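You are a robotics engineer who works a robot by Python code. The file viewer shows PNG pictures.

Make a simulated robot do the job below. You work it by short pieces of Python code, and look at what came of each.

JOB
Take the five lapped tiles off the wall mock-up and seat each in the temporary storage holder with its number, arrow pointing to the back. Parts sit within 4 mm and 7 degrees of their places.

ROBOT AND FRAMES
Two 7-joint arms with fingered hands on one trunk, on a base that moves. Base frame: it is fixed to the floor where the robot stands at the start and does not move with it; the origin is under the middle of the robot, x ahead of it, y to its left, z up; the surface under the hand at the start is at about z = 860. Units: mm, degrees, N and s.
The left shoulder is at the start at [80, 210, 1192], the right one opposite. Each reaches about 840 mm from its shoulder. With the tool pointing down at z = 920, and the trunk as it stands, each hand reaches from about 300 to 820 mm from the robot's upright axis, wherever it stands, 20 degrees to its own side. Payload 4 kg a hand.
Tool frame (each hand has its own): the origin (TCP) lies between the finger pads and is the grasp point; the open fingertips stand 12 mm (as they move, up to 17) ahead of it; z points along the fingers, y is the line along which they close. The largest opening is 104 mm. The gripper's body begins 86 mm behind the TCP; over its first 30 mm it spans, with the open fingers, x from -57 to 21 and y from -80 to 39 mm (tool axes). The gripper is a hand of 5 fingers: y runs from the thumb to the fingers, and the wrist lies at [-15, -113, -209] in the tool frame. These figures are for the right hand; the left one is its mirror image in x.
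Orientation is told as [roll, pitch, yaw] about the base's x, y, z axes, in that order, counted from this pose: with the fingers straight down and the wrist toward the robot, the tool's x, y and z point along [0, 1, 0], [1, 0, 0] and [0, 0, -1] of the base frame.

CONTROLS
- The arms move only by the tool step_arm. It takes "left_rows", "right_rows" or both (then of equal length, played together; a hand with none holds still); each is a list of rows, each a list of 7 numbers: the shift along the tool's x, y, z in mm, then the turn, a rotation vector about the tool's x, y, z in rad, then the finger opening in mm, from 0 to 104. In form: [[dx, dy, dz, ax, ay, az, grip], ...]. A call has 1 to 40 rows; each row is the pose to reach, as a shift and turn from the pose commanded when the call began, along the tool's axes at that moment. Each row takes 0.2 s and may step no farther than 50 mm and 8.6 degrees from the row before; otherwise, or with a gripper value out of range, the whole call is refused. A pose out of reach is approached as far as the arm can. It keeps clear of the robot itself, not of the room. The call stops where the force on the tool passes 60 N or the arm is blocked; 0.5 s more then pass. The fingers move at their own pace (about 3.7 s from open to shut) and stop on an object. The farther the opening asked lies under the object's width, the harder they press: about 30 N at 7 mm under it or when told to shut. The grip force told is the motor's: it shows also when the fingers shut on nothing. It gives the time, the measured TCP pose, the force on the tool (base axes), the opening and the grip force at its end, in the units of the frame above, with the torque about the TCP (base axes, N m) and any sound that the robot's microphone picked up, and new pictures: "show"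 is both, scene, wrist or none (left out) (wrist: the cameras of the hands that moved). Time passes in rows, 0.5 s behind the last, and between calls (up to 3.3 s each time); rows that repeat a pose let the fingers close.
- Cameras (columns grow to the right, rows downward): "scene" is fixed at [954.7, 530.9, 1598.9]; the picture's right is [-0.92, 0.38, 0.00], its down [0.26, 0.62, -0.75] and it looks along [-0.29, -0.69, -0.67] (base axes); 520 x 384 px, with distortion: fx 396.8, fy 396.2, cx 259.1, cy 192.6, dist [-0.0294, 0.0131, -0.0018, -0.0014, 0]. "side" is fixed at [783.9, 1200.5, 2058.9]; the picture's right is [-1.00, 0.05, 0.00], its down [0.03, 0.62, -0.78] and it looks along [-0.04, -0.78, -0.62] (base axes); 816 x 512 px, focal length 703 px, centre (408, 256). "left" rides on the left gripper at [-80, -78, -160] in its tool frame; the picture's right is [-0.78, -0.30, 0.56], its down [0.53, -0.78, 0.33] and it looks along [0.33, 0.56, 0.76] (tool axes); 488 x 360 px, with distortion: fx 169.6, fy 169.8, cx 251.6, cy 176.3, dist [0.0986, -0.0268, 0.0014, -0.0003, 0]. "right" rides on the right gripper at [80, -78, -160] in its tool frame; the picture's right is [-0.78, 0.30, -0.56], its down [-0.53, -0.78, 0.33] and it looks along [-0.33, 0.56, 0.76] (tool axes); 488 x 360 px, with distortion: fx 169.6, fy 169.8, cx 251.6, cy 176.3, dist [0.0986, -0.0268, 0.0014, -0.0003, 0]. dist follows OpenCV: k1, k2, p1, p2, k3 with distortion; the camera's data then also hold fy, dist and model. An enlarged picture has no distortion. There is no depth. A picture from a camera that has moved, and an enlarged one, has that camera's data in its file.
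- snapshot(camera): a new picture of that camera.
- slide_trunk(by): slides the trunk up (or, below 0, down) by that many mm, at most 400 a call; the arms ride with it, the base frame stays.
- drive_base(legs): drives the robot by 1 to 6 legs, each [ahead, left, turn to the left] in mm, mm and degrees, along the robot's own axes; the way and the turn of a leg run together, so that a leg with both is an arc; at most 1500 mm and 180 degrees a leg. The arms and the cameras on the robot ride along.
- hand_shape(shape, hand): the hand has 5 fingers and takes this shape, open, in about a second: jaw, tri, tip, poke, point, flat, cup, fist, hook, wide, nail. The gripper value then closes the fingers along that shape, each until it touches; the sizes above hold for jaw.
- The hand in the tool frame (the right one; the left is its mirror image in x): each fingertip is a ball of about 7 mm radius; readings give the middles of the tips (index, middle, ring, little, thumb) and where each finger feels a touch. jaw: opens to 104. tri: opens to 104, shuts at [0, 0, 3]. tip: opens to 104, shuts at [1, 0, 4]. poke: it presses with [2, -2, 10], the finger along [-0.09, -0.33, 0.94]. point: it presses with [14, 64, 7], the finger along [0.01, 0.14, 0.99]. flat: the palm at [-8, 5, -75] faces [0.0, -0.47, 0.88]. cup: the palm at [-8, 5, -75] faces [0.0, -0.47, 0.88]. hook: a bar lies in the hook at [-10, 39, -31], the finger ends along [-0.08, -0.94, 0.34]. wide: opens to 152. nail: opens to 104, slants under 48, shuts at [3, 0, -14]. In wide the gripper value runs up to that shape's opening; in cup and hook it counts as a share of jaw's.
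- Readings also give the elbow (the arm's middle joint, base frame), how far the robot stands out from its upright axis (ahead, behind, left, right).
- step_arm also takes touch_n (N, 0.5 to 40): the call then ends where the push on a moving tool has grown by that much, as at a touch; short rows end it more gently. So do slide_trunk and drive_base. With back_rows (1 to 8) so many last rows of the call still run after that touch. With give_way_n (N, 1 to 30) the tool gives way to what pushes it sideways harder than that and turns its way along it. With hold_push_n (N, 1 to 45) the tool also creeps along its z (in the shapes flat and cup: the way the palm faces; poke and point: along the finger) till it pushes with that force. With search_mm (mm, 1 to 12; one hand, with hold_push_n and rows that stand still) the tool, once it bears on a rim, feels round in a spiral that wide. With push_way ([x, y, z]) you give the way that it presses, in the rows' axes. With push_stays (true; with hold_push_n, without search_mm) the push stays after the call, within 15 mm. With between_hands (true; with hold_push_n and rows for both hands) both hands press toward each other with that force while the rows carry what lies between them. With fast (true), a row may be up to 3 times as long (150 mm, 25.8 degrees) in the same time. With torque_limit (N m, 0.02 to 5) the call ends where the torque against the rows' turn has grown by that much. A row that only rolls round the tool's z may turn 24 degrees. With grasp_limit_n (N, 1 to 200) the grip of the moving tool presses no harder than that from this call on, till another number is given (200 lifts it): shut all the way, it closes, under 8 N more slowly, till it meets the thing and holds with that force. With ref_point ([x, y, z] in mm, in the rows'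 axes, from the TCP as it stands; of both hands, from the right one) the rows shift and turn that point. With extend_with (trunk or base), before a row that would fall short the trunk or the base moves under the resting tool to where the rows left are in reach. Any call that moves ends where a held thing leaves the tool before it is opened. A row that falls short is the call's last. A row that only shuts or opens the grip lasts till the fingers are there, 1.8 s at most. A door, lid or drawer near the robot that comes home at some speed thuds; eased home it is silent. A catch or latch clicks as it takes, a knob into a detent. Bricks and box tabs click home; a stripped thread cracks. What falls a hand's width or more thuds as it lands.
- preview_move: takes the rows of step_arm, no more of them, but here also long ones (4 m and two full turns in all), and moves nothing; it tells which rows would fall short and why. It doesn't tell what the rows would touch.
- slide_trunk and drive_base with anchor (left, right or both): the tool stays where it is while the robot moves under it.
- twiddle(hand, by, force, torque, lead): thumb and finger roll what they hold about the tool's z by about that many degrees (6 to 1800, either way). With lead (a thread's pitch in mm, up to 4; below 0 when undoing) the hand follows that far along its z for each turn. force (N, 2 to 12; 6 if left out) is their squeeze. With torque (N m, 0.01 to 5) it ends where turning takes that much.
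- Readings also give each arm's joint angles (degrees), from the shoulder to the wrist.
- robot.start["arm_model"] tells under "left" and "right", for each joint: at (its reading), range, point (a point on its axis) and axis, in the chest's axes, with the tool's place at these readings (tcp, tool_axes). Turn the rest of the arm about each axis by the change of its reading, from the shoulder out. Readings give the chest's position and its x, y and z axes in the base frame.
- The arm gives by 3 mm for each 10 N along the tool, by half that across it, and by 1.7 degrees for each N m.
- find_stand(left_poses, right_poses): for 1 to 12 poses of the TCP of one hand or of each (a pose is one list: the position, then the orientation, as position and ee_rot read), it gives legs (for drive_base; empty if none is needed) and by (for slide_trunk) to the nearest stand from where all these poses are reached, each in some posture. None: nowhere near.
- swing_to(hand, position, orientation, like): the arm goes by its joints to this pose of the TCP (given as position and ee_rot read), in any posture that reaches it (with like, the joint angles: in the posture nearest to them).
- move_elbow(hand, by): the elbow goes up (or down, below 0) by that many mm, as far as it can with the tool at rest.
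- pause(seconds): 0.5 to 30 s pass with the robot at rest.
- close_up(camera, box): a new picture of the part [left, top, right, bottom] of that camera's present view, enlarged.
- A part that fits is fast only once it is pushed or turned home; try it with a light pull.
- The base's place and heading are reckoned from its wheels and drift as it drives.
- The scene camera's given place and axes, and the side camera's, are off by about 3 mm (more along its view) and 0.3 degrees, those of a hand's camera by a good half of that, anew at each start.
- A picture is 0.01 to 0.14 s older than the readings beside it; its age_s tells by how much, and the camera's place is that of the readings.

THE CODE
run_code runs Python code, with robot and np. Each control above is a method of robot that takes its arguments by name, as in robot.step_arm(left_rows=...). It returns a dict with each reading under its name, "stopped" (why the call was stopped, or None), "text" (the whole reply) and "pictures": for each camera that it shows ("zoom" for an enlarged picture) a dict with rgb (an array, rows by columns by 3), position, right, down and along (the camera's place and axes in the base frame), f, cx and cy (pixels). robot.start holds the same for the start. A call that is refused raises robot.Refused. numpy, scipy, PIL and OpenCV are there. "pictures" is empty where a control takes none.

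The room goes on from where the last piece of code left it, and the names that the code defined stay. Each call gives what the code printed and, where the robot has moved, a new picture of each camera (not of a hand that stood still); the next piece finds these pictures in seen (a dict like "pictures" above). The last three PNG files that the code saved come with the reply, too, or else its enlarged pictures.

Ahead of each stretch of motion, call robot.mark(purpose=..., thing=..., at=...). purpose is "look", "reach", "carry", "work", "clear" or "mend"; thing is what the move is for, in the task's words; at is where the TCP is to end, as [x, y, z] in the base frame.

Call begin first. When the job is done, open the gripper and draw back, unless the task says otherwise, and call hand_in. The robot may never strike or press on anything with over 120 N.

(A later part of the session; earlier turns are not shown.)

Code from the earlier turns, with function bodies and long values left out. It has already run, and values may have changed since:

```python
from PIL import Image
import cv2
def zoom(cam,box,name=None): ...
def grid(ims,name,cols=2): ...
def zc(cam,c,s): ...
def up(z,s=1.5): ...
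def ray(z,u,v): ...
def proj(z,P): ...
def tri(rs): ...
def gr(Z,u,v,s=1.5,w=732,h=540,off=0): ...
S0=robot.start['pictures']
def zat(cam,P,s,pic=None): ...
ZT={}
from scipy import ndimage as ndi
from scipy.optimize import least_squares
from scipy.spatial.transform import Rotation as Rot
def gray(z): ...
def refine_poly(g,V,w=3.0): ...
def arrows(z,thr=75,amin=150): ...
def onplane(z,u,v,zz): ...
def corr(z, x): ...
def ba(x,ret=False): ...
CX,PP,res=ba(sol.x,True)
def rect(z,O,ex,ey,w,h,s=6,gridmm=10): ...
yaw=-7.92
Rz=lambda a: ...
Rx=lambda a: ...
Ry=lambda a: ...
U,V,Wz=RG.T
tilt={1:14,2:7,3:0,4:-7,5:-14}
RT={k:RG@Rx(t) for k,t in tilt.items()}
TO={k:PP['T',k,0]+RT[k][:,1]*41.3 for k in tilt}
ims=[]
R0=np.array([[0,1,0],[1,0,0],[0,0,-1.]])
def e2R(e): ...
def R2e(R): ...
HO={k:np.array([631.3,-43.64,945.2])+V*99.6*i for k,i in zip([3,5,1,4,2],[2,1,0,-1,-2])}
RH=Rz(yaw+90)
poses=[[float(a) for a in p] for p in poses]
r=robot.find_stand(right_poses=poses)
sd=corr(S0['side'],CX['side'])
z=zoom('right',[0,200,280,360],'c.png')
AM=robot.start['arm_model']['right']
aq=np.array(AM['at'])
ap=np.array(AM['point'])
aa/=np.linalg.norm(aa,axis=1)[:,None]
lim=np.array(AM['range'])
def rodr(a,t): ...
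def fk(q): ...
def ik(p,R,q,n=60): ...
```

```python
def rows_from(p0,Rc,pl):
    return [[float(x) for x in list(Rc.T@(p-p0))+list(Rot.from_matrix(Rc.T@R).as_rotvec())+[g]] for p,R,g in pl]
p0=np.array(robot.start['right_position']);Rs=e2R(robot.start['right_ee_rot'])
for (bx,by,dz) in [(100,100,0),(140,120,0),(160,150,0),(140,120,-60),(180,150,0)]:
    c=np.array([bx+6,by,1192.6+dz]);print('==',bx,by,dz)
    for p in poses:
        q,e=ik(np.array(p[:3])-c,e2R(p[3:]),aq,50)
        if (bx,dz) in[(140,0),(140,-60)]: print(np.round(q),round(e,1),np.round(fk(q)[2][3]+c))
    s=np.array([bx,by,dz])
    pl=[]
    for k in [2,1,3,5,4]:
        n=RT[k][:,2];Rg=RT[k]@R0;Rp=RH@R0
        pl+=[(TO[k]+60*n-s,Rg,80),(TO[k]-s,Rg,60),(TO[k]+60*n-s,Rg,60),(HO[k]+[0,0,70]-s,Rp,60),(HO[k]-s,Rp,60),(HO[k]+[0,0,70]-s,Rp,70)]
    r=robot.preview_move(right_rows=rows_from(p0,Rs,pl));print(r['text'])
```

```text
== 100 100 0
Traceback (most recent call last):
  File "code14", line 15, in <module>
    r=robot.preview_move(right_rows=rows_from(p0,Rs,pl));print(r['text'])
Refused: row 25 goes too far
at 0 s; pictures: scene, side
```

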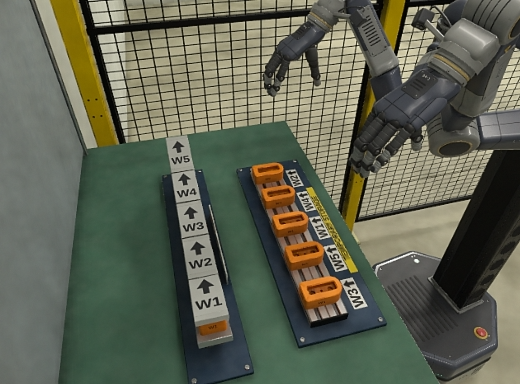

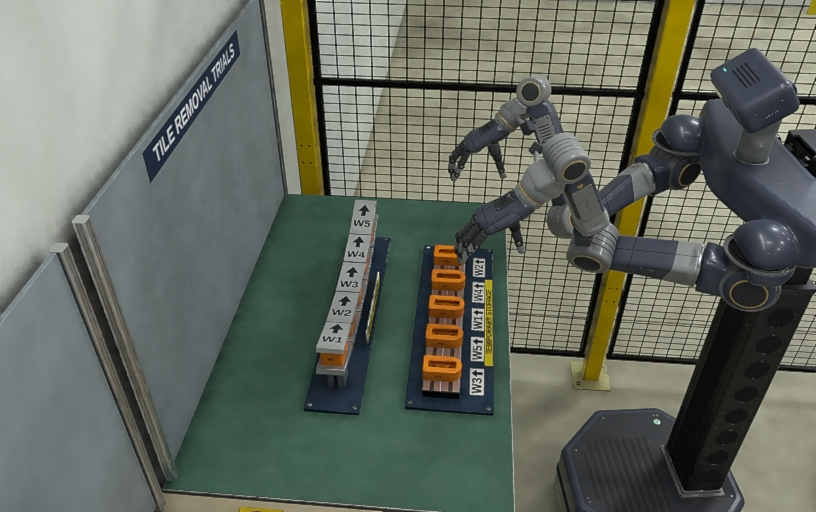

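```python
for (bx,by,dz) in [(100,100,0),(140,120,0),(160,200,0),(140,120,-60),(180,150,0)]:
    c=np.array([bx+6,by,1192.6+dz]);print('==',bx,by,dz)
    if (bx,dz) in[(140,0),(140,-60)]:
      for p in poses:
        q,e=ik(np.array(p[:3])-c,e2R(p[3:]),aq,50)
        print(np.round(q),round(e,1),np.round(fk(q)[2][3]+c))
    s=np.array([bx,by,dz])
    for ks in [[2,1,3],[5,4]]:
        pl=[]
        for k in ks:
            n=RT[k][:,2];Rg=RT[k]@R0;Rp=RH@R0
            pl+=[(TO[k]+60*n-s,Rg,80),(TO[k]-s,Rg,60),(TO[k]+60*n-s,Rg,60),(HO[k]+[0,0,70]-s,Rp,60),(HO[k]-s,Rp,60),(HO[k]+[0,0,70]-s,Rp,70)]
        r=robot.preview_move(right_rows=rows_from(p0,Rs,pl));print(r['text'])
```

```text
== 100 100 0
right hand would fall short: row 7, 8, 9, 18 (row 7: joint 4 at its end (1 is at the shoulder); short by 21.0 mm and 4.0 degrees; another posture of the arm reaches the last pose; with extend_with the robot looks for a place from which the rows are in reach)
right fingertips at the last pose, as now bent (base frame): [[561.0, 112.0, 1012.0], [578.0, 110.0, 1011.0], [594.0, 108.0, 1015.0], [609.0, 104.0, 1034.0], [550.0, -5.0, 1013.0]]
every row is in reach
right fingertips at the last pose, as now bent (base frame): [[519.0, -184.0, 1013.0], [536.0, -185.0, 1012.0], [553.0, -188.0, 1016.0], [567.0, -192.0, 1035.0], [508.0, -301.0, 1014.0]]
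== 140 120 0
[-28.  81.  44.  28. -43. -62.  21.] 0.0 [ 476.   60. 1134.]
[-27.  75.  49.  44. -44. -68.   4.] 0.0 [ 472.   52. 1104.]
[-22.  73.  51.  52. -45. -70. -11.] 0.0 [ 479.   29. 1093.]
[-14.  73.  52.  55. -45. -71. -23.] 0.0 [ 493.   -7. 1093.]
[ -4.  75.  50.  53. -45. -71. -33.] 0.0 [ 507.  -57. 1103.]
[ -30.  100.  110.   85.  -76.  -98. -135.] 0.0 [ 467.   75. 1252.]
[   4.  102.  117.   71.  -93. -102. -151.] 0.0 [ 514.  -90. 1264.]
[ -53.   85.   92.   74.  -50.  -95. -102.] 0.0 [ 384.  162. 1169.]
[ -14.  102.  113.   81.  -85. -100. -146.] 0.0 [ 501.   -2. 1263.]
[ -44.   96.  105.   82.  -66.  -95. -121.] 0.0 [ 423.  130. 1230.]
[-27.  87.  43.  29. -43. -69.  19.] 0.0 [ 483.   57. 1162.]
[   3.  111.  115.   71.  -99. -107. -147.] 0.0 [ 499.  -86. 1310.]
every row is in reach
right fingertips at the last pose, as now bent (base frame): [[521.0, 92.0, 1012.0], [538.0, 91.0, 1011.0], [554.0, 88.0, 1015.0], [569.0, 84.0, 1034.0], [510.0, -25.0, 1013.0]]
every row is in reach
right fingertips at the last pose, as now bent (base frame): [[479.0, -204.0, 1013.0], [496.0, -205.0, 1012.0], [513.0, -208.0, 1016.0], [527.0, -212.0, 1035.0], [468.0, -321.0, 1014.0]]
== 160 200 0
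every row is in reach
right fingertips at the last pose, as now bent (base frame): [[500.0, 12.0, 1012.0], [517.0, 11.0, 1011.0], [534.0, 8.0, 1015.0], [549.0, 4.0, 1034.0], [490.0, -105.0, 1014.0]]
every row is in reach
right fingertips at the last pose, as now bent (base frame): [[459.0, -284.0, 1013.0], [476.0, -285.0, 1012.0], [492.0, -288.0, 1016.0], [507.0, -292.0, 1035.0], [448.0, -401.0, 1014.0]]
== 140 120 -60
[-26.  88.  42.  25. -44. -67.  22.] 0.0 [ 484.   55. 1109.]
[-26.  82.  48.  42. -47. -73.   4.] 0.0 [ 481.   53. 1079.]
[-22.  80.  52.  51. -49. -75. -11.] 0.0 [ 490.   33. 1071.]
[-14.  81.  53.  53. -50. -76. -24.] 0.0 [ 504.   -5. 1074.]
[ -3.  83.  50.  50. -49. -76. -33.] 0.0 [ 517.  -59. 1083.]
[ -31.  108.  106.   85.  -82. -101. -132.] 0.0 [ 455.   73. 1231.]
[   3.  110.  115.   71.  -99. -106. -148.] 0.0 [ 502.  -87. 1244.]
[ -53.   99.   97.   74.  -64.  -94. -102.] 0.0 [ 384.  159. 1181.]
[ -15.  110.  110.   81.  -91. -104. -142.] 0.0 [ 487.   -0. 1243.]
[ -44.  104.  102.   83.  -73.  -98. -118.] 0.0 [ 415.  127. 1211.]
[-24.  95.  40.  22. -42. -72.  22.] 0.0 [ 491.   43. 1143.]
[   3.  117.  112.   69. -103. -112. -143.] 0.0 [ 485.  -84. 1279.]
every row is in reach
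right fingertips at the last pose, as now bent (base frame): [[520.0, 92.0, 1072.0], [537.0, 91.0, 1071.0], [554.0, 88.0, 1075.0], [569.0, 84.0, 1094.0], [510.0, -25.0, 1073.0]]
every row is in reach
right fingertips at the last pose, as now bent (base frame): [[479.0, -204.0, 1073.0], [496.0, -205.0, 1072.0], [513.0, -208.0, 1076.0], [527.0, -212.0, 1095.0], [468.0, -321.0, 1074.0]]
== 180 150 0
every row is in reach
right fingertips at the last pose, as now bent (base frame): [[480.0, 62.0, 1012.0], [497.0, 61.0, 1011.0], [514.0, 58.0, 1015.0], [529.0, 54.0, 1034.0], [470.0, -55.0, 1013.0]]
every row is in reach
right fingertips at the last pose, as now bent (base frame): [[439.0, -234.0, 1013.0], [456.0, -235.0, 1012.0], [473.0, -238.0, 1016.0], [487.0, -242.0, 1035.0], [428.0, -351.0, 1014.0]]
at 0 s; pictures: scene, side
```

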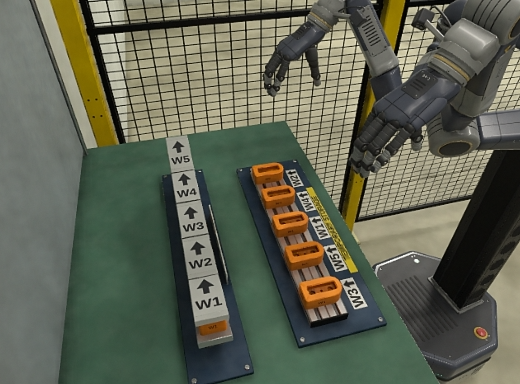

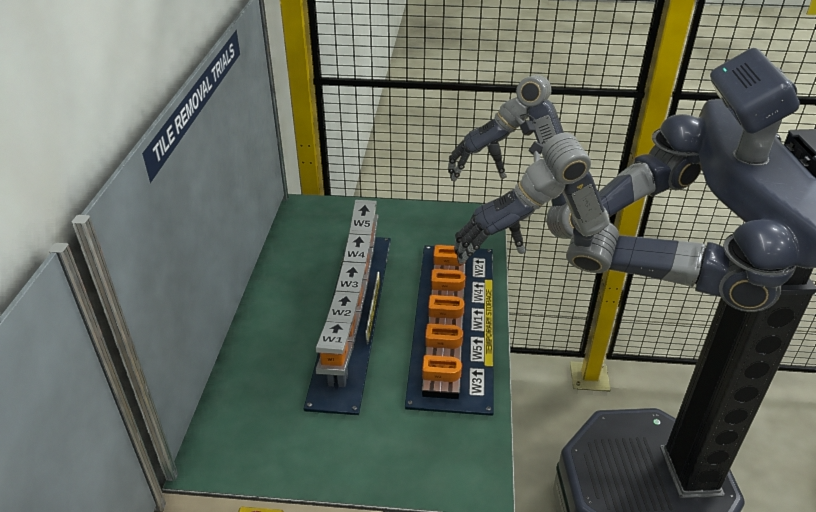

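```python
robot.mark(purpose='reach',thing='tile W2',at=[721,-57,1162])
r=robot.drive_base(legs=[[173,167,0]]);print(r['text']);last=r
```

```text
time_s: 2.4
left_position: [747.5, 304.9, 1225.2]
left_ee_rot: [0.0, 0.1, -0.1]
left_wrist_force: [-0.6, -0.1, -0.1]
left_torque: [0.03, 0.03, 0.01]
left_opening: 103.7
left_gripper_force: 0.0
left_shape: jaw
left_fingertips: [[-5.9, 58.3, 3.3], [10.4, 59.7, 3.5], [27.8, 59.2, 0.0], [42.7, 57.0, -18.9], [-0.5, -58.9, 1.5]]
left_joint angles: [-26.2, 89.5, 26.2, 75.1, -40.8, -115.7, -17.1]
left_elbow: [517.2, 228.7, 1173.4]
right_position: [719.8, -62.9, 1161.0]
right_ee_rot: [0.1, 0.1, 0.0]
right_wrist_force: [0.1, 0.5, -0.5]
right_torque: [0.01, 0.06, 0.02]
right_opening: 103.6
right_gripper_force: 0.1
right_shape: jaw
right_fingertips: [[5.5, 58.2, 2.4], [-11.1, 59.2, 3.9], [-27.6, 58.6, -0.6], [-43.1, 56.5, -19.1], [-0.4, -58.9, 1.9]]
right_joint angles: [-23.0, 81.0, 35.8, 90.2, -41.9, -115.7, -32.9]
right_elbow: [517.6, 79.3, 1129.3]
trunk travel left (down, up): [-567.0, 273.0]
robot x, y, heading: [169.8, 164.4, -0.3]
stands out: [651.0, 270.0, 296.0, 295.0]
chest position: [176.2, 161.6, 1192.7]
chest axes: [[1.0, -0.0014, -0.0034], [0.0014, 1.0, 0.0001], [0.0034, -0.0001, 1.0]]
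at 2 s; pictures: scene, right, left, side
```

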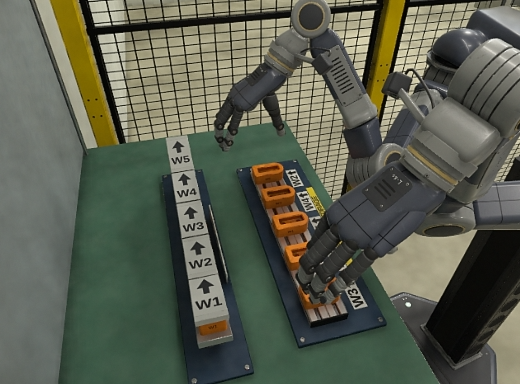

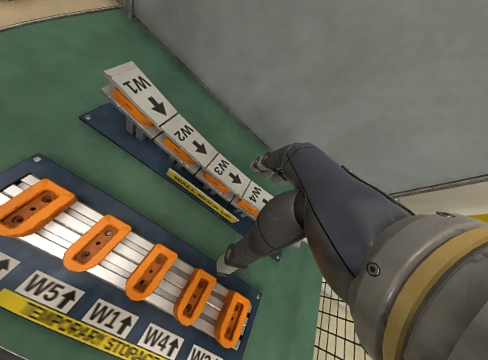

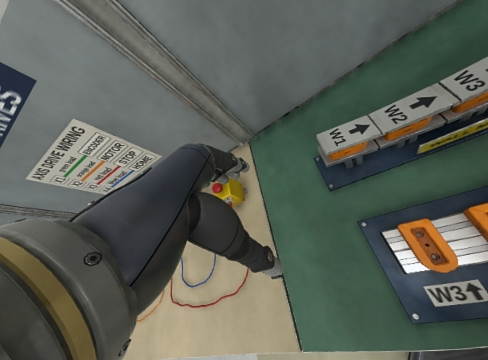

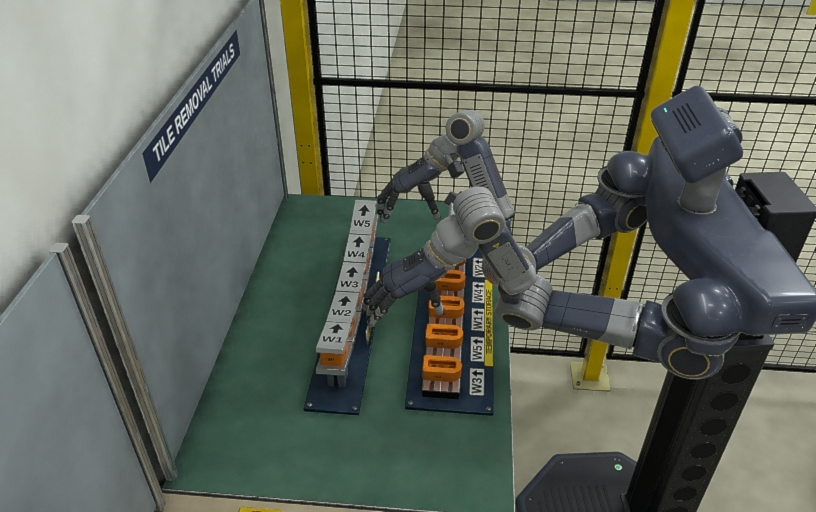

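```python
LM={(t,k):np.array([PP[t,k,j] for j in range(7)]) for t in 'TL' for k in tilt}
def find_arrow(cam,pic,P7,tol=9,cx=None,thr=(75,55,95)):
    cx=CX[cam] if cx is None else cx
    pc=corr(pic,cx)
    if ((P7-pc['position'])@pc['along']).min()<20: return None
    d=P7.mean(0)-pc['position']
    if d@pc['along']/np.linalg.norm(d)<.5: return None
    uv=proj(pc,P7);H,W=pic['rgb'].shape[:2]
    if uv.min()<2 or uv[:,0].max()>W-2 or uv[:,1].max()>H-2: return None
    s=max(np.ptp(uv,axis=0).max()*1.3,W/14)
    z=zat(cam,P7.mean(0),s,pc);zc_=corr(z,cx);e=proj(zc_,P7)
    sc_=np.ptp(e,axis=0).max()/np.ptp(uv,axis=0).max()
    for t in thr:
        A=[(np.linalg.norm(Vv-e,axis=1).max()/sc_,i,Vv) for i,Vv in enumerate(arrows(z,thr=t))]
        if A and min(A)[0]<tol: return z,min(A)[2]
    return None
def observe(cam,names,pic=None):
    pic=pic or robot.snapshot(camera=cam)['pictures'][cam];o={}
    for n in names:
        f=find_arrow(cam,pic,LM[n])
        if f: o[n]=f
    return o
C0=np.array([750,-50,950.])
def xf(x,P): return Rot.from_rotvec(np.radians(x[3:6])).apply((P-C0)*(1+(x[6] if len(x)>6 else 0)))+C0+x[:3]
def resid(z,uv,P):
    r=[]
    for p,q in zip(P,uv):
        o,d=ray(z,*q);r+=list(np.cross(p-o,d))
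    return r
def register(cam,o):
    f=lambda x:np.concatenate([resid(corr(z,CX[cam]),uv,xf(x,LM[n])) for n,(z,uv) in o.items()])
    s=least_squares(f,np.zeros(6),loss='soft_l1',f_scale=.2);return s.x,s.fun.std()
OB=[]
for cam in ['right','left']:
    o=observe(cam,LM);OB.append((cam,o));print(cam,list(o),*register(cam,o))
Image.fromarray(np.zeros((8,8,3),np.uint8)).save('a.png')
```

```text
right [('T', 1), ('T', 2), ('T', 3), ('L', 1), ('L', 4), ('L', 5)] [ 0.92  2.28  0.64 -0.    0.05 -0.01] 0.04035239620351953
left [('T', 1), ('T', 2), ('L', 3)] [ 2.26  0.3   0.75  0.23 -0.44  0.24] 0.05278655991545041
at 2 s; pictures: a.png
```

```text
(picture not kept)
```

```python
from scipy.spatial.transform import Slerp
XM=np.r_[register('right',OB[0][1])[0],0]
def W(P): return xf(XM,np.array(P,float))
def WR(R): return Rot.from_rotvec(np.radians(XM[3:6])).as_matrix()@R
def cur(): return np.array(last['right_position']),e2R(last['right_ee_rot'])
def show(r):
    print('\n'.join(l for l in r['text'].split('\n') if not l.startswith(('left_','chest','stands','trunk','robot x'))))
def play(pl,preview=False,**kw):
    global last
    p,R=cur();rows=rows_from(p,R,pl)
    if preview: return robot.preview_move(right_rows=rows)['text']
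    last=robot.step_arm(right_rows=rows,**kw);show(last);return last
def ease(t): return .5-.5*np.cos(np.pi*np.clip(t,0,1))
def bez(C,t):
    C=[np.array(c,float) for c in C]
    while len(C)>1: C=[a*(1-t)+b*t for a,b in zip(C[:-1],C[1:])]
    return C[0]
def sl(Ra,Rb,t): return Ra@Rot.from_rotvec(Rot.from_matrix(Ra.T@Rb).as_rotvec()*np.clip(t,0,1)).as_matrix()
def grasp_pose(k,h,dx=4):
    R=WR(RT[k]);return W(TO[k])+R@np.array([0,dx,h]),R@R0
p,R=cur();pg,Rg=grasp_pose(2,38)
N=9
pl=[(bez([p,pg+[0,-8,80],pg],ease(i/N)),sl(R,Rg,ease(i/N)),76) for i in range(1,N+1)]
print(play(pl,True))
robot.mark(purpose='reach',thing='tile W2',at=[float(a) for a in pg])
r=play(pl);print(pg,R2e(Rg))
```

```text
every row is in reach
right fingertips at the last pose, as now bent (base frame): [[931.0, 31.0, 1027.0], [930.0, 14.0, 1024.0], [927.0, -3.0, 1026.0], [923.0, -20.0, 1043.0], [814.0, 41.0, 1027.0]]
time_s: 5.3
right_position: [871.7, 33.9, 1028.9]
right_ee_rot: [6.8, 0.0, -8.1]
right_wrist_force: [0.2, -0.2, -0.1]
right_torque: [0.02, -0.02, 0.01]
right_opening: 76.3
right_gripper_force: 0.0
right_shape: jaw
right_fingertips: [[5.4, 44.4, 4.2], [-11.3, 45.3, 3.8], [-26.8, 46.2, -0.9], [-43.6, 45.6, -14.0], [0.5, -46.1, 3.1]]
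right_joint angles: [-28.0, 75.0, 47.8, 58.4, -41.5, -78.5, -4.4]
right_elbow: [498.1, 99.1, 1100.5]
right joints allow a turn about the tool's z of: [60.0, -80.0]
[ 873.71   33.   1027.84] [ 6.99  0.05 -7.93]
at 5 s; pictures: scene, right, side
```

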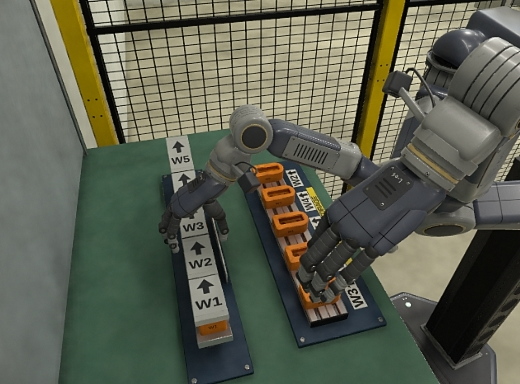

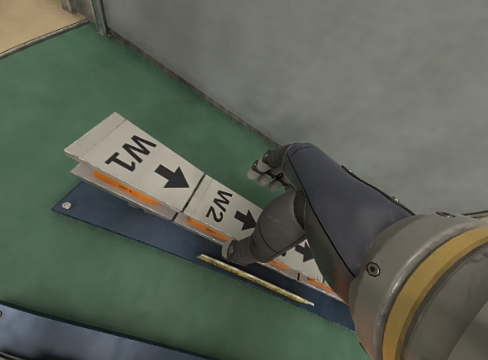

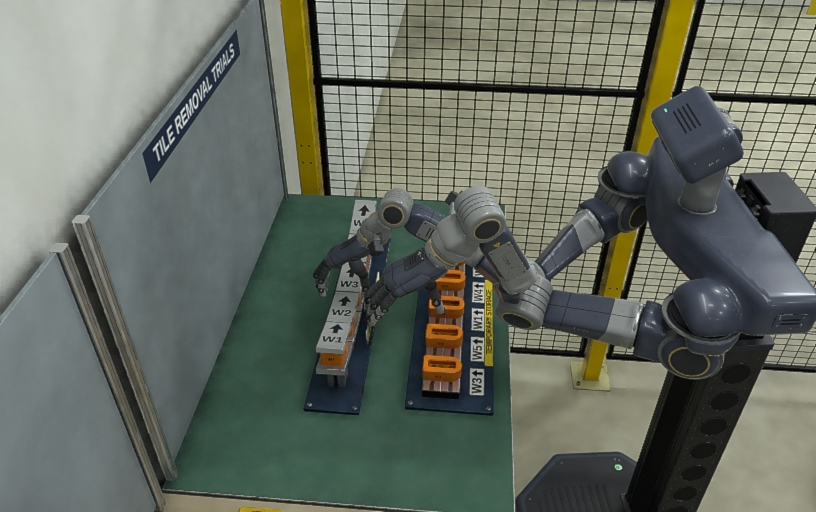

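```python
o=observe('right',LM);print(list(o));OB.append(('right',o))
for n,(z,uv) in o.items():
    print(n,np.array(resid(corr(z,CX['right']),uv,W(LM[n]))).reshape(-1,3).mean(0))
    zc_=corr(z,CX['right']);print('offset on plane',np.mean([onplane(zc_,*q,P[2])-P for q,P in zip(uv,W(LM[n]))],0))
print(register('right',o))
p,R=cur()
a=zat('scene',p,50);Image.fromarray(up(a,2)).save('a.png')
b=zat('side',p,68);Image.fromarray(up(b,1.3)).save('b.png')
c=zoom('right',[160,140,330,280]);Image.fromarray(up(c,2)).save('c.png')
```

```text
[('T', 1)]
('T', 1) [ 0.66 -1.45  0.15]
offset on plane [1.59 0.72 0.  ]
(array([ 3.09,  3.31, -1.59,  0.16, -0.5 , -0.05]), np.float64(0.01546765686479378))
at 5 s; pictures: a.png, b.png, c.png
```

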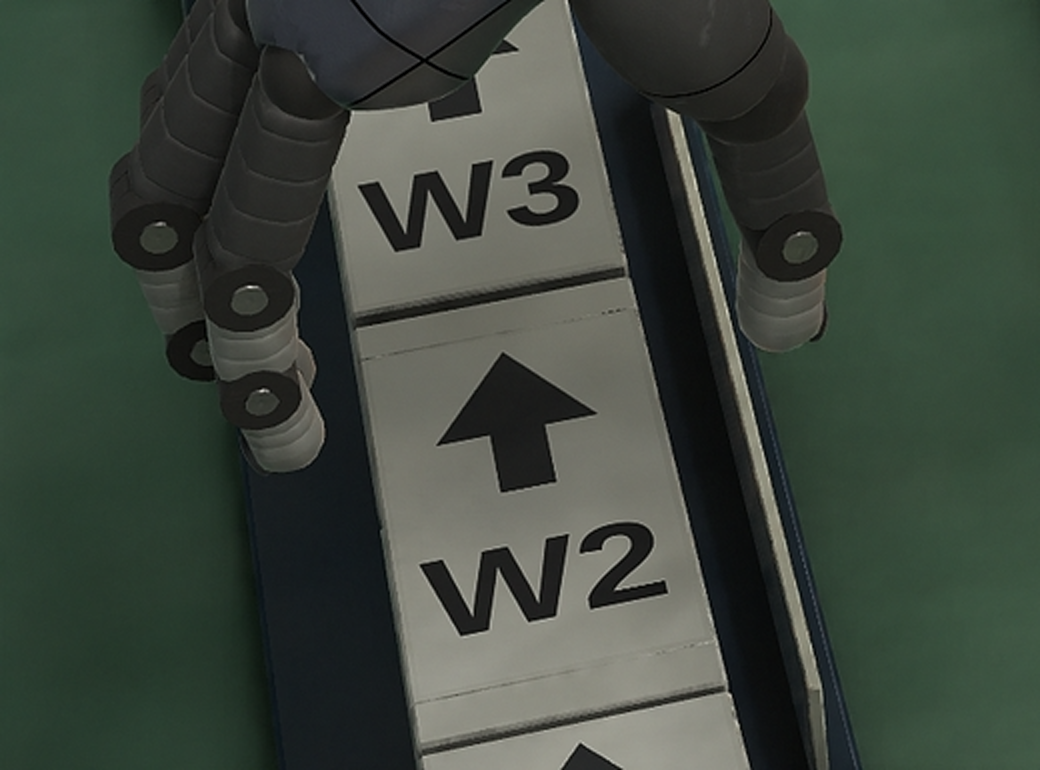

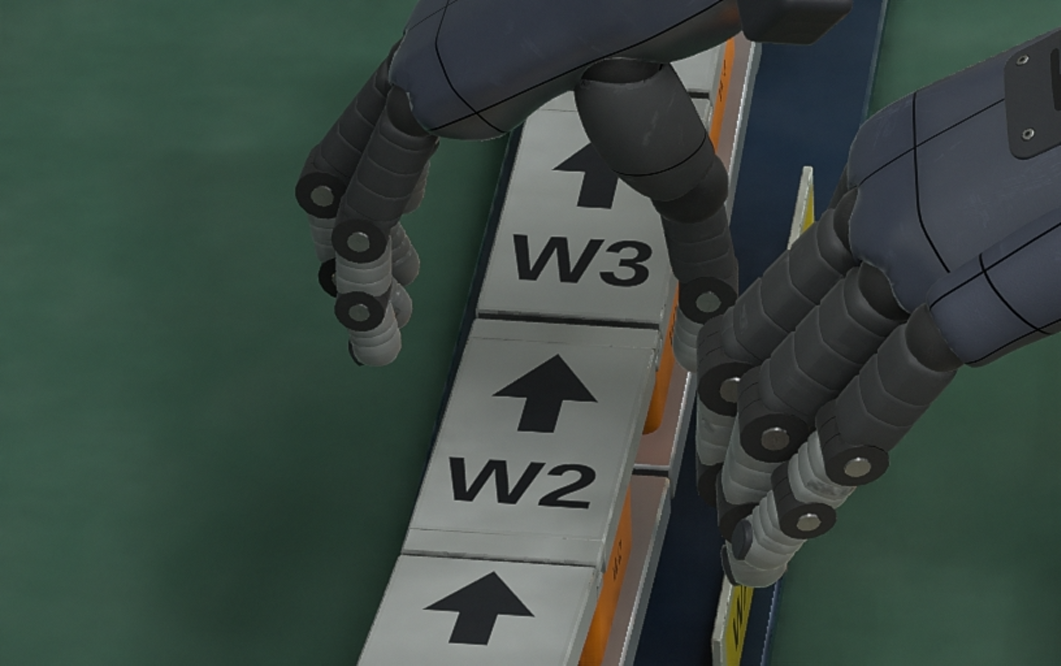

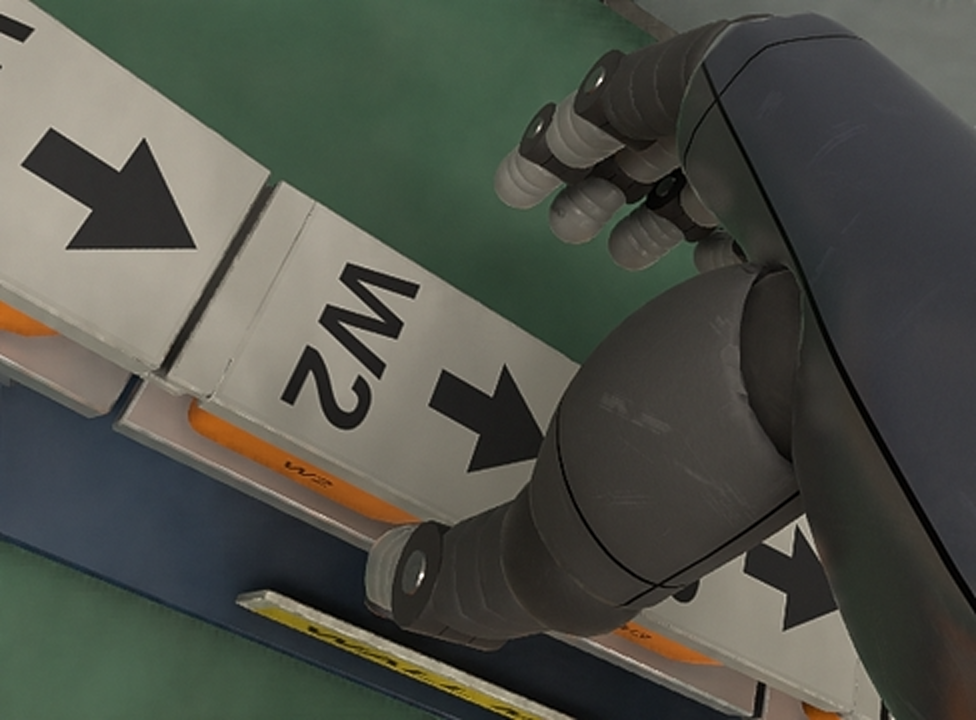

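```python
DW=np.array([1.5,.7,-.3])
def grasp_pose(k,h,dx=4):
    R=WR(RT[k]);return W(TO[k])+DW+R@np.array([0,dx,h]),R@R0
p,R=cur();pg,Rg=grasp_pose(2,-4);pm,_=grasp_pose(2,20)
N=5
pl=[(bez([p,pm,pg],ease(i/N)),sl(R,Rg,i/3),76 if i<4 else 70) for i in range(1,N+1)]+[(pg,Rg,46)]*2
robot.mark(purpose='reach',thing='tile W2',at=[float(a) for a in pg])
r=play(pl,grasp_limit_n=20);print(pg,R2e(Rg))
def look():
    p,R=cur()
    a=zat('scene',p,50);Image.fromarray(up(a,1.7)).save('a.png')
    b=zat('side',p,68);Image.fromarray(up(b,1)).save('b.png')
    c=zoom('right',[150,130,340,290]);Image.fromarray(up(c,2)).save('c.png')
look()
```

```text
time_s: 8.3
right_position: [877.4, 38.4, 987.1]
right_ee_rot: [6.8, 0.0, -8.0]
right_wrist_force: [-0.4, -0.4, -1.0]
right_mean force: [-0.15, 0.23, 0.04]
right_torque: [0.0, -0.02, 0.01]
right_opening: 48.4
right_gripper_force: 13.0
right_shape: jaw
right_fingertips: [[6.1, 32.7, 3.2], [-10.5, 31.7, 3.9], [-27.7, 32.6, -0.4], [-41.9, 30.2, -12.1], [0.9, -33.4, 2.5]]
right_touch: [[5.5, 28.1, 4.3], [-11.1, 26.7, 4.1], [-27.9, 27.1, 0.0], -, [0.7, -28.8, 4.0]]
right_joint angles: [-28.2, 70.6, 48.6, 57.2, -39.4, -73.7, -3.4]
right_elbow: [490.9, 97.3, 1081.0]
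right joints allow a turn about the tool's z of: [60.0, -70.0]
[875.88  38.77 985.85] [ 6.99  0.05 -7.93]
at 8 s; pictures: scene, right, side, a.png, b.png, c.png
```

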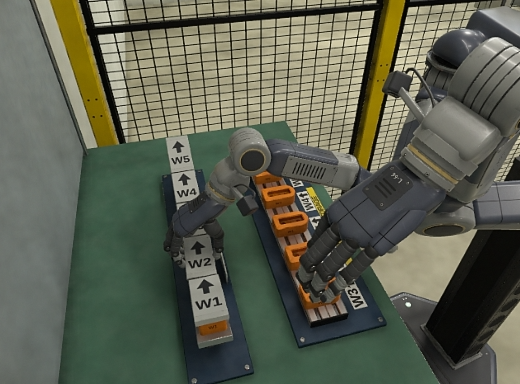

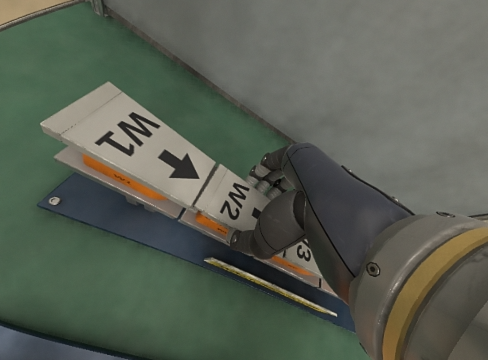

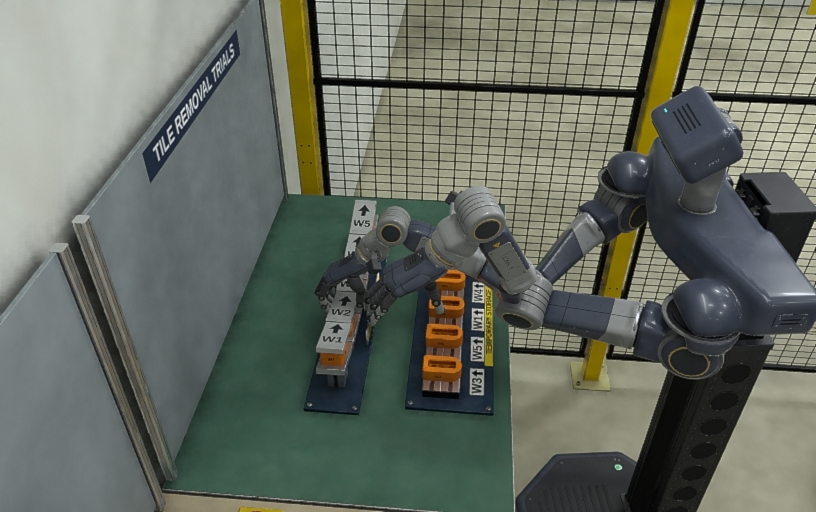

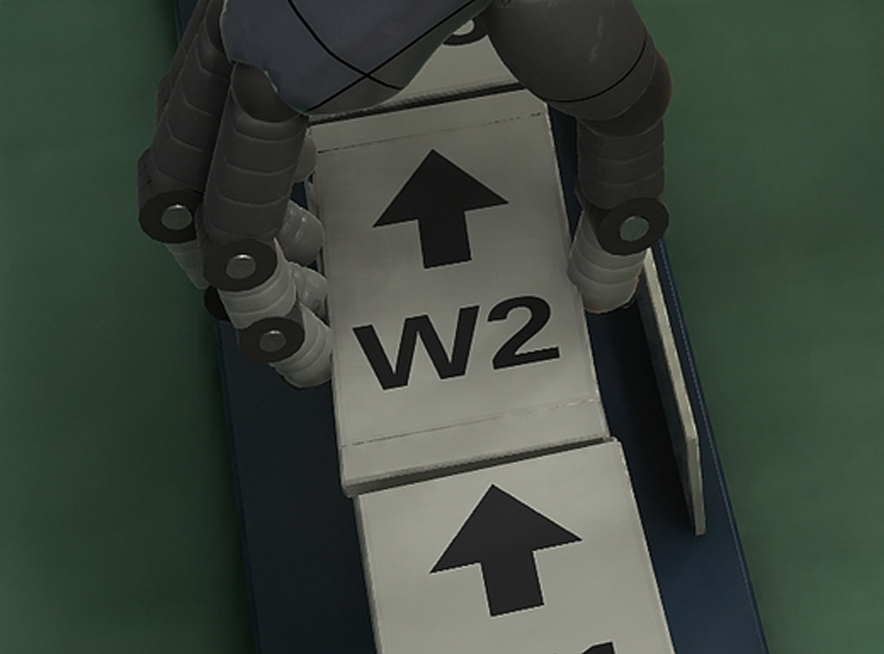

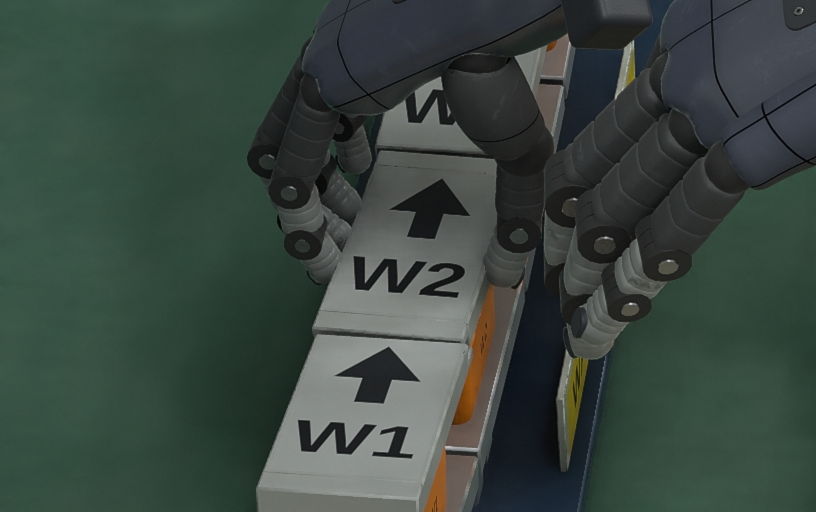

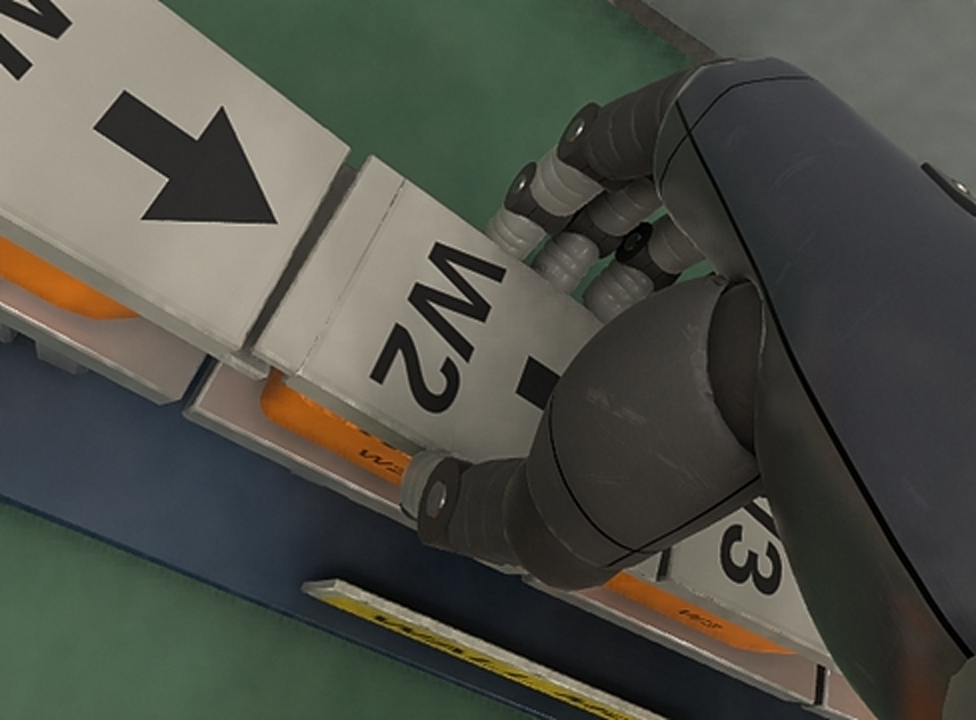

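```python
TPL={}
for k in tilt:
    s=10
    z=corr(ZT['scene',k],CX['scene'])
    im=rect(z,TO[k],RT[k][:,0],RT[k][:,1],50,90,s,0).astype(float).mean(2)
    im=cv2.GaussianBlur(im,(0,0),2);th=(np.percentile(im,8)+np.percentile(im,70))/2
    cs,_=cv2.findContours((im<th).astype(np.uint8),cv2.RETR_LIST,cv2.CHAIN_APPROX_NONE)
    g2=cv2.GaussianBlur(im,(0,0),3);gy,gx=np.gradient(g2)
    pts=np.concatenate([c[::12,0] for c in cs if len(c)>80])
    n=np.c_[gx[pts[:,1],pts[:,0]],-gy[pts[:,1],pts[:,0]],np.zeros(len(pts))];n/=np.linalg.norm(n,axis=1)[:,None]
    TPL[k]=(np.c_[(pts[:,0]-250)/s,-(pts[:,1]-450)/s,np.zeros(len(pts))]+.05*n,n)
def tile_pics(k,o,cl=('scene','side','right','left')):
    Z=[]
    for cam in cl:
        pic=robot.snapshot(camera=cam)['pictures'][cam];pic=fix(cam,pic)
        d=o-pic['position'];c=proj(pic,o)[0];H,Wd=pic['rgb'].shape[:2]
        if d@pic['along']/np.linalg.norm(d)<.5 or not(0<c[0]<Wd and 0<c[1]<H): continue
        s=max(85*pic['f']/(d@pic['along']),Wd/12)
        Z.append((cam,fix(cam,zat(cam,o,s,pic))))
    return Z
def fix(cam,z):
    # camera data in the frame that the arm's readings use
    z=corr(z,CX[cam])
    if cam in('scene','side'):
        z['position']=W(z['position'])+DW
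        for a in('right','down','along'): z[a]=WR(z[a])
    return z
def fit_tile(k,o,R,Z,draw='a.png',ws=(4,3,2,2,1.2,1.2,.8,.8)):
    P,Nn=TPL[k];G=[cv2.GaussianBlur(gray(z),(0,0),.6) for c,z in Z]
    for w in ws:
        M=[]
        for (c,z),g in zip(Z,G):
            ss=np.arange(-w-.8,w+.81,.1)
            Q=(P[:,None]+ss[None,:,None]*Nn[:,None]).reshape(-1,3)@R.T+o
            uv=proj(z,Q);v=ndi.map_coordinates(g,[uv[:,1],uv[:,0]],order=1,cval=0).reshape(len(P),-1)
            d=(v[:,12:-4]-v[:,4:-12])+(v[:,10:-6]-v[:,6:-10]);j=(d*(1-.3*abs(ss[8:-8])/w)).argmax(1);i=np.arange(len(P))
            lo=v[i,j];hi=v[i,j+16];ok=(hi>2.2*lo)&(hi>65)&(lo<62)&(lo>3)
            M.append((z,ok,uv.reshape(len(P),-1,2)[i,j+8]))
        def f(x):
            R2=R@Rot.from_rotvec(np.radians(x[3:])).as_matrix();o2=o+x[:3];r=[]
            for z,ok,uv in M:
                D=z['along']+((uv[ok,0]-z['cx'])/z['f'])[:,None]*z['right']+((uv[ok,1]-z['cy'])/z['f'])[:,None]*z['down']
                c=R2.T@(z['position']-o2);D=D@R2;X=c-D*(c[2]/D[:,2])[:,None]
                r.append(((X-P[ok])*Nn[ok]).sum(1))
            return np.r_[np.concatenate(r),x*.02]
        s=least_squares(f,np.zeros(6),loss='cauchy',f_scale=w/4)
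        o=o+s.x[:3];R=R@Rot.from_rotvec(np.radians(s.x[3:])).as_matrix()
    ims=[]
    for z,ok,uv in M:
        im=z['rgb'].copy()
        for q,a in zip(proj(z,P@R.T+o),ok): cv2.circle(im,(int(round(q[0])),int(round(q[1]))),1,(0,255,0) if a else (255,0,0),-1)
        ims.append(im)
    if draw: grid(ims,draw)
    return o,R,[(c,int(m[1].sum())) for (c,z),m in zip(Z,M)],round(float(np.median(abs(s.fun))),3)
def rv(R): return np.degrees(Rot.from_matrix(R).as_rotvec())
k=2;o0=W(TO[k])+DW;Rk=WR(RT[k]);Z=tile_pics(k,o0)
for sel in [['scene','side','right'],['right'],['scene','side'],['scene','side','left']]:
    o,Rt,n,e=fit_tile(k,o0,Rk,[z for z in Z if z[0] in sel],draw='a.png' if len(sel)==3 and 'right' in sel else None)
    print(n,e,'shift',Rk.T@(o-o0),'rot',rv(Rk.T@Rt))
print(robot.snapshot(camera='right')['text'])
```

```text
[('scene', 289), ('side', 292), ('right', 225)] 0.001 shift [0.18 0.12 0.8 ] rot [ 0.07  0.58 -2.25]
[('right', 227)] 0.001 shift [ 0.98 -0.26 -0.64] rot [ 0.28  0.63 -2.13]
[('scene', 289), ('side', 291)] 0.0 shift [ 0.23 -0.71  0.14] rot [ 0.03  0.45 -2.26]
[('scene', 291), ('side', 291), ('left', 84)] 0.003 shift [ 0.22 -0.43  0.37] rot [ 0.07  0.38 -2.26]
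taken
at 8 s; pictures: a.png
```

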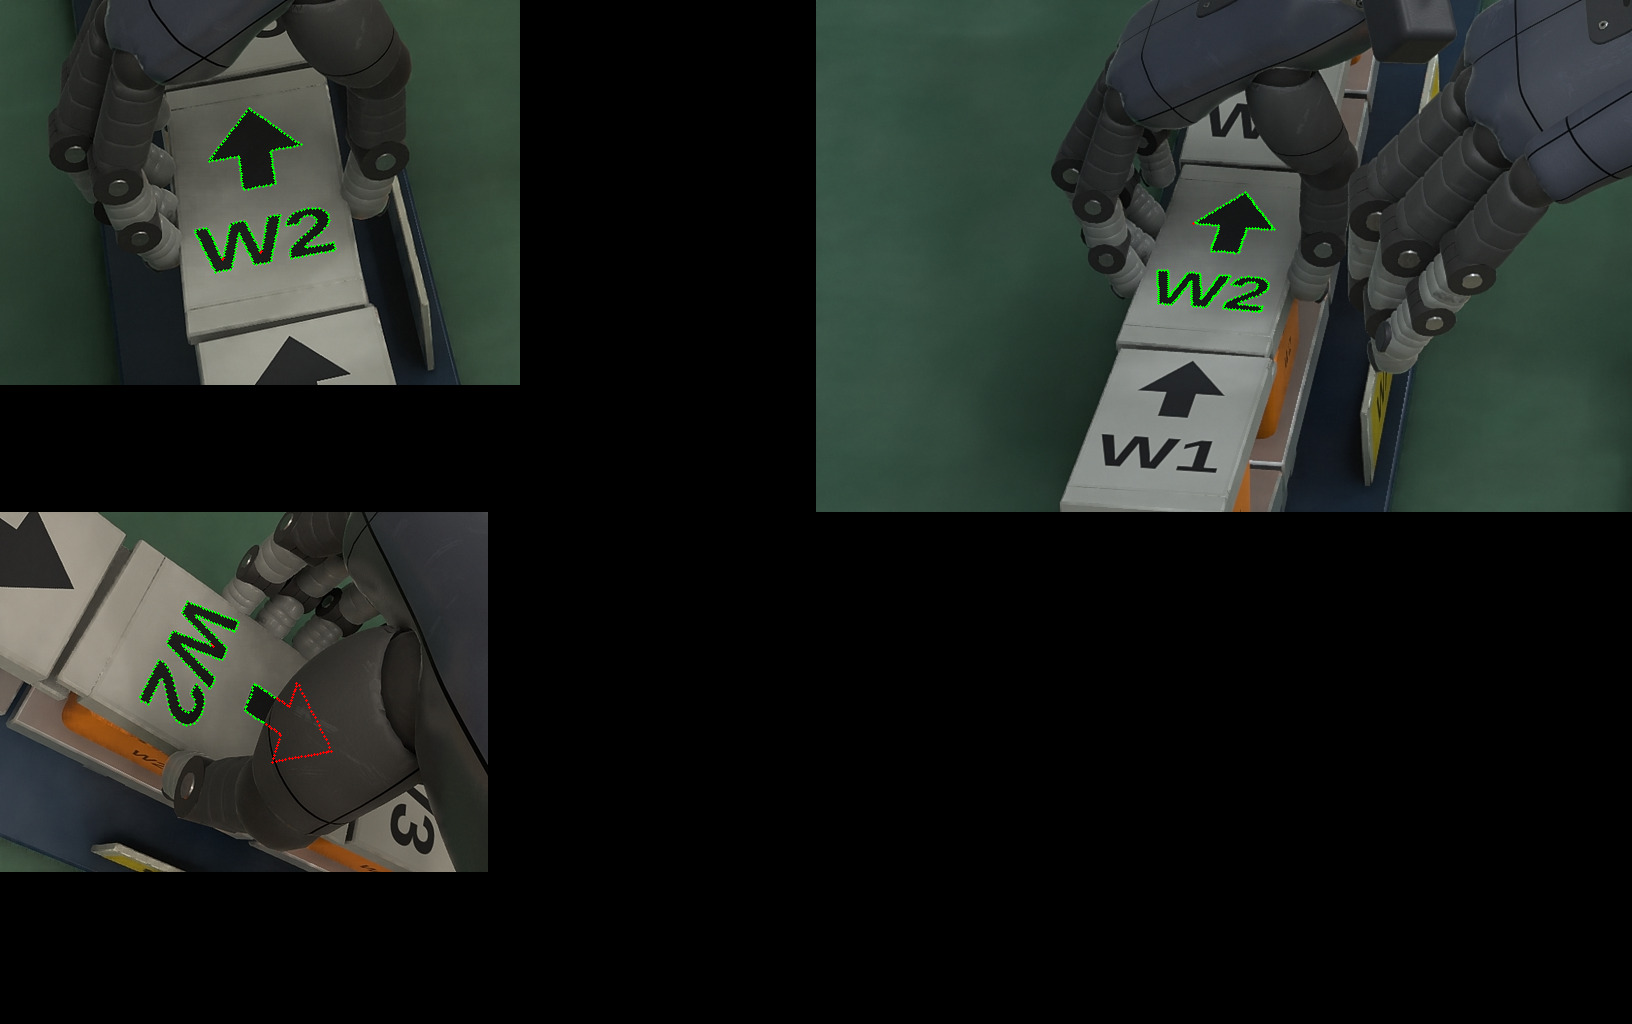

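```python
p,R=cur();n=WR(RT[2])[:,2]
pl=[(p+n*d,R,46) for d in [3,8,14,22,32]]
robot.mark(purpose='carry',thing='tile W2',at=[float(a) for a in pl[-1][0]])
r=play(pl,touch_n=12)
p2,R2=cur()
Z=tile_pics(2,o+p2-p)
for sel in [['scene','side','right'],['right']]:
    o1,R1,nn,e=fit_tile(2,o+p2-p,Rt,[z for z in Z if z[0] in sel],draw='a.png' if len(sel)==3 else None)
    print(nn,'in tool',R2.T@(o1-p2),'rot',rv((R2@R0.T).T@R1))
```

```text
time_s: 10.1
right_position: [878.6, 32.9, 1017.3]
right_ee_rot: [6.8, 0.0, -8.0]
right_wrist_force: [-0.6, -0.6, -1.4]
right_torque: [0.02, 0.0, -0.05]
right_opening: 49.3
right_gripper_force: 14.2
right_shape: jaw
right_fingertips: [[5.7, 31.7, 3.3], [-11.2, 33.4, 3.8], [-26.4, 32.2, -0.1], [-41.9, 30.2, -12.1], [0.1, -32.4, 3.1]]
right_touch: [[6.1, 28.1, 3.7], [-10.1, 28.0, 3.8], [-27.4, 27.1, 2.0], -, [0.1, -28.4, 3.0]]
right_joint angles: [-27.2, 74.0, 47.1, 56.9, -40.3, -77.0, -3.6]
right_elbow: [498.3, 94.1, 1095.7]
right joints allow a turn about the tool's z of: [60.0, -70.0]
[('scene', 290), ('side', 291), ('right', 227)] in tool [-2.89 -2.31 -3.93] rot [ 1.27  0.27 -1.14]
[('right', 227)] in tool [-2.67 -2.48 -4.53] rot [ 1.4   0.55 -0.99]
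at 10 s; pictures: scene, right, side, a.png
```

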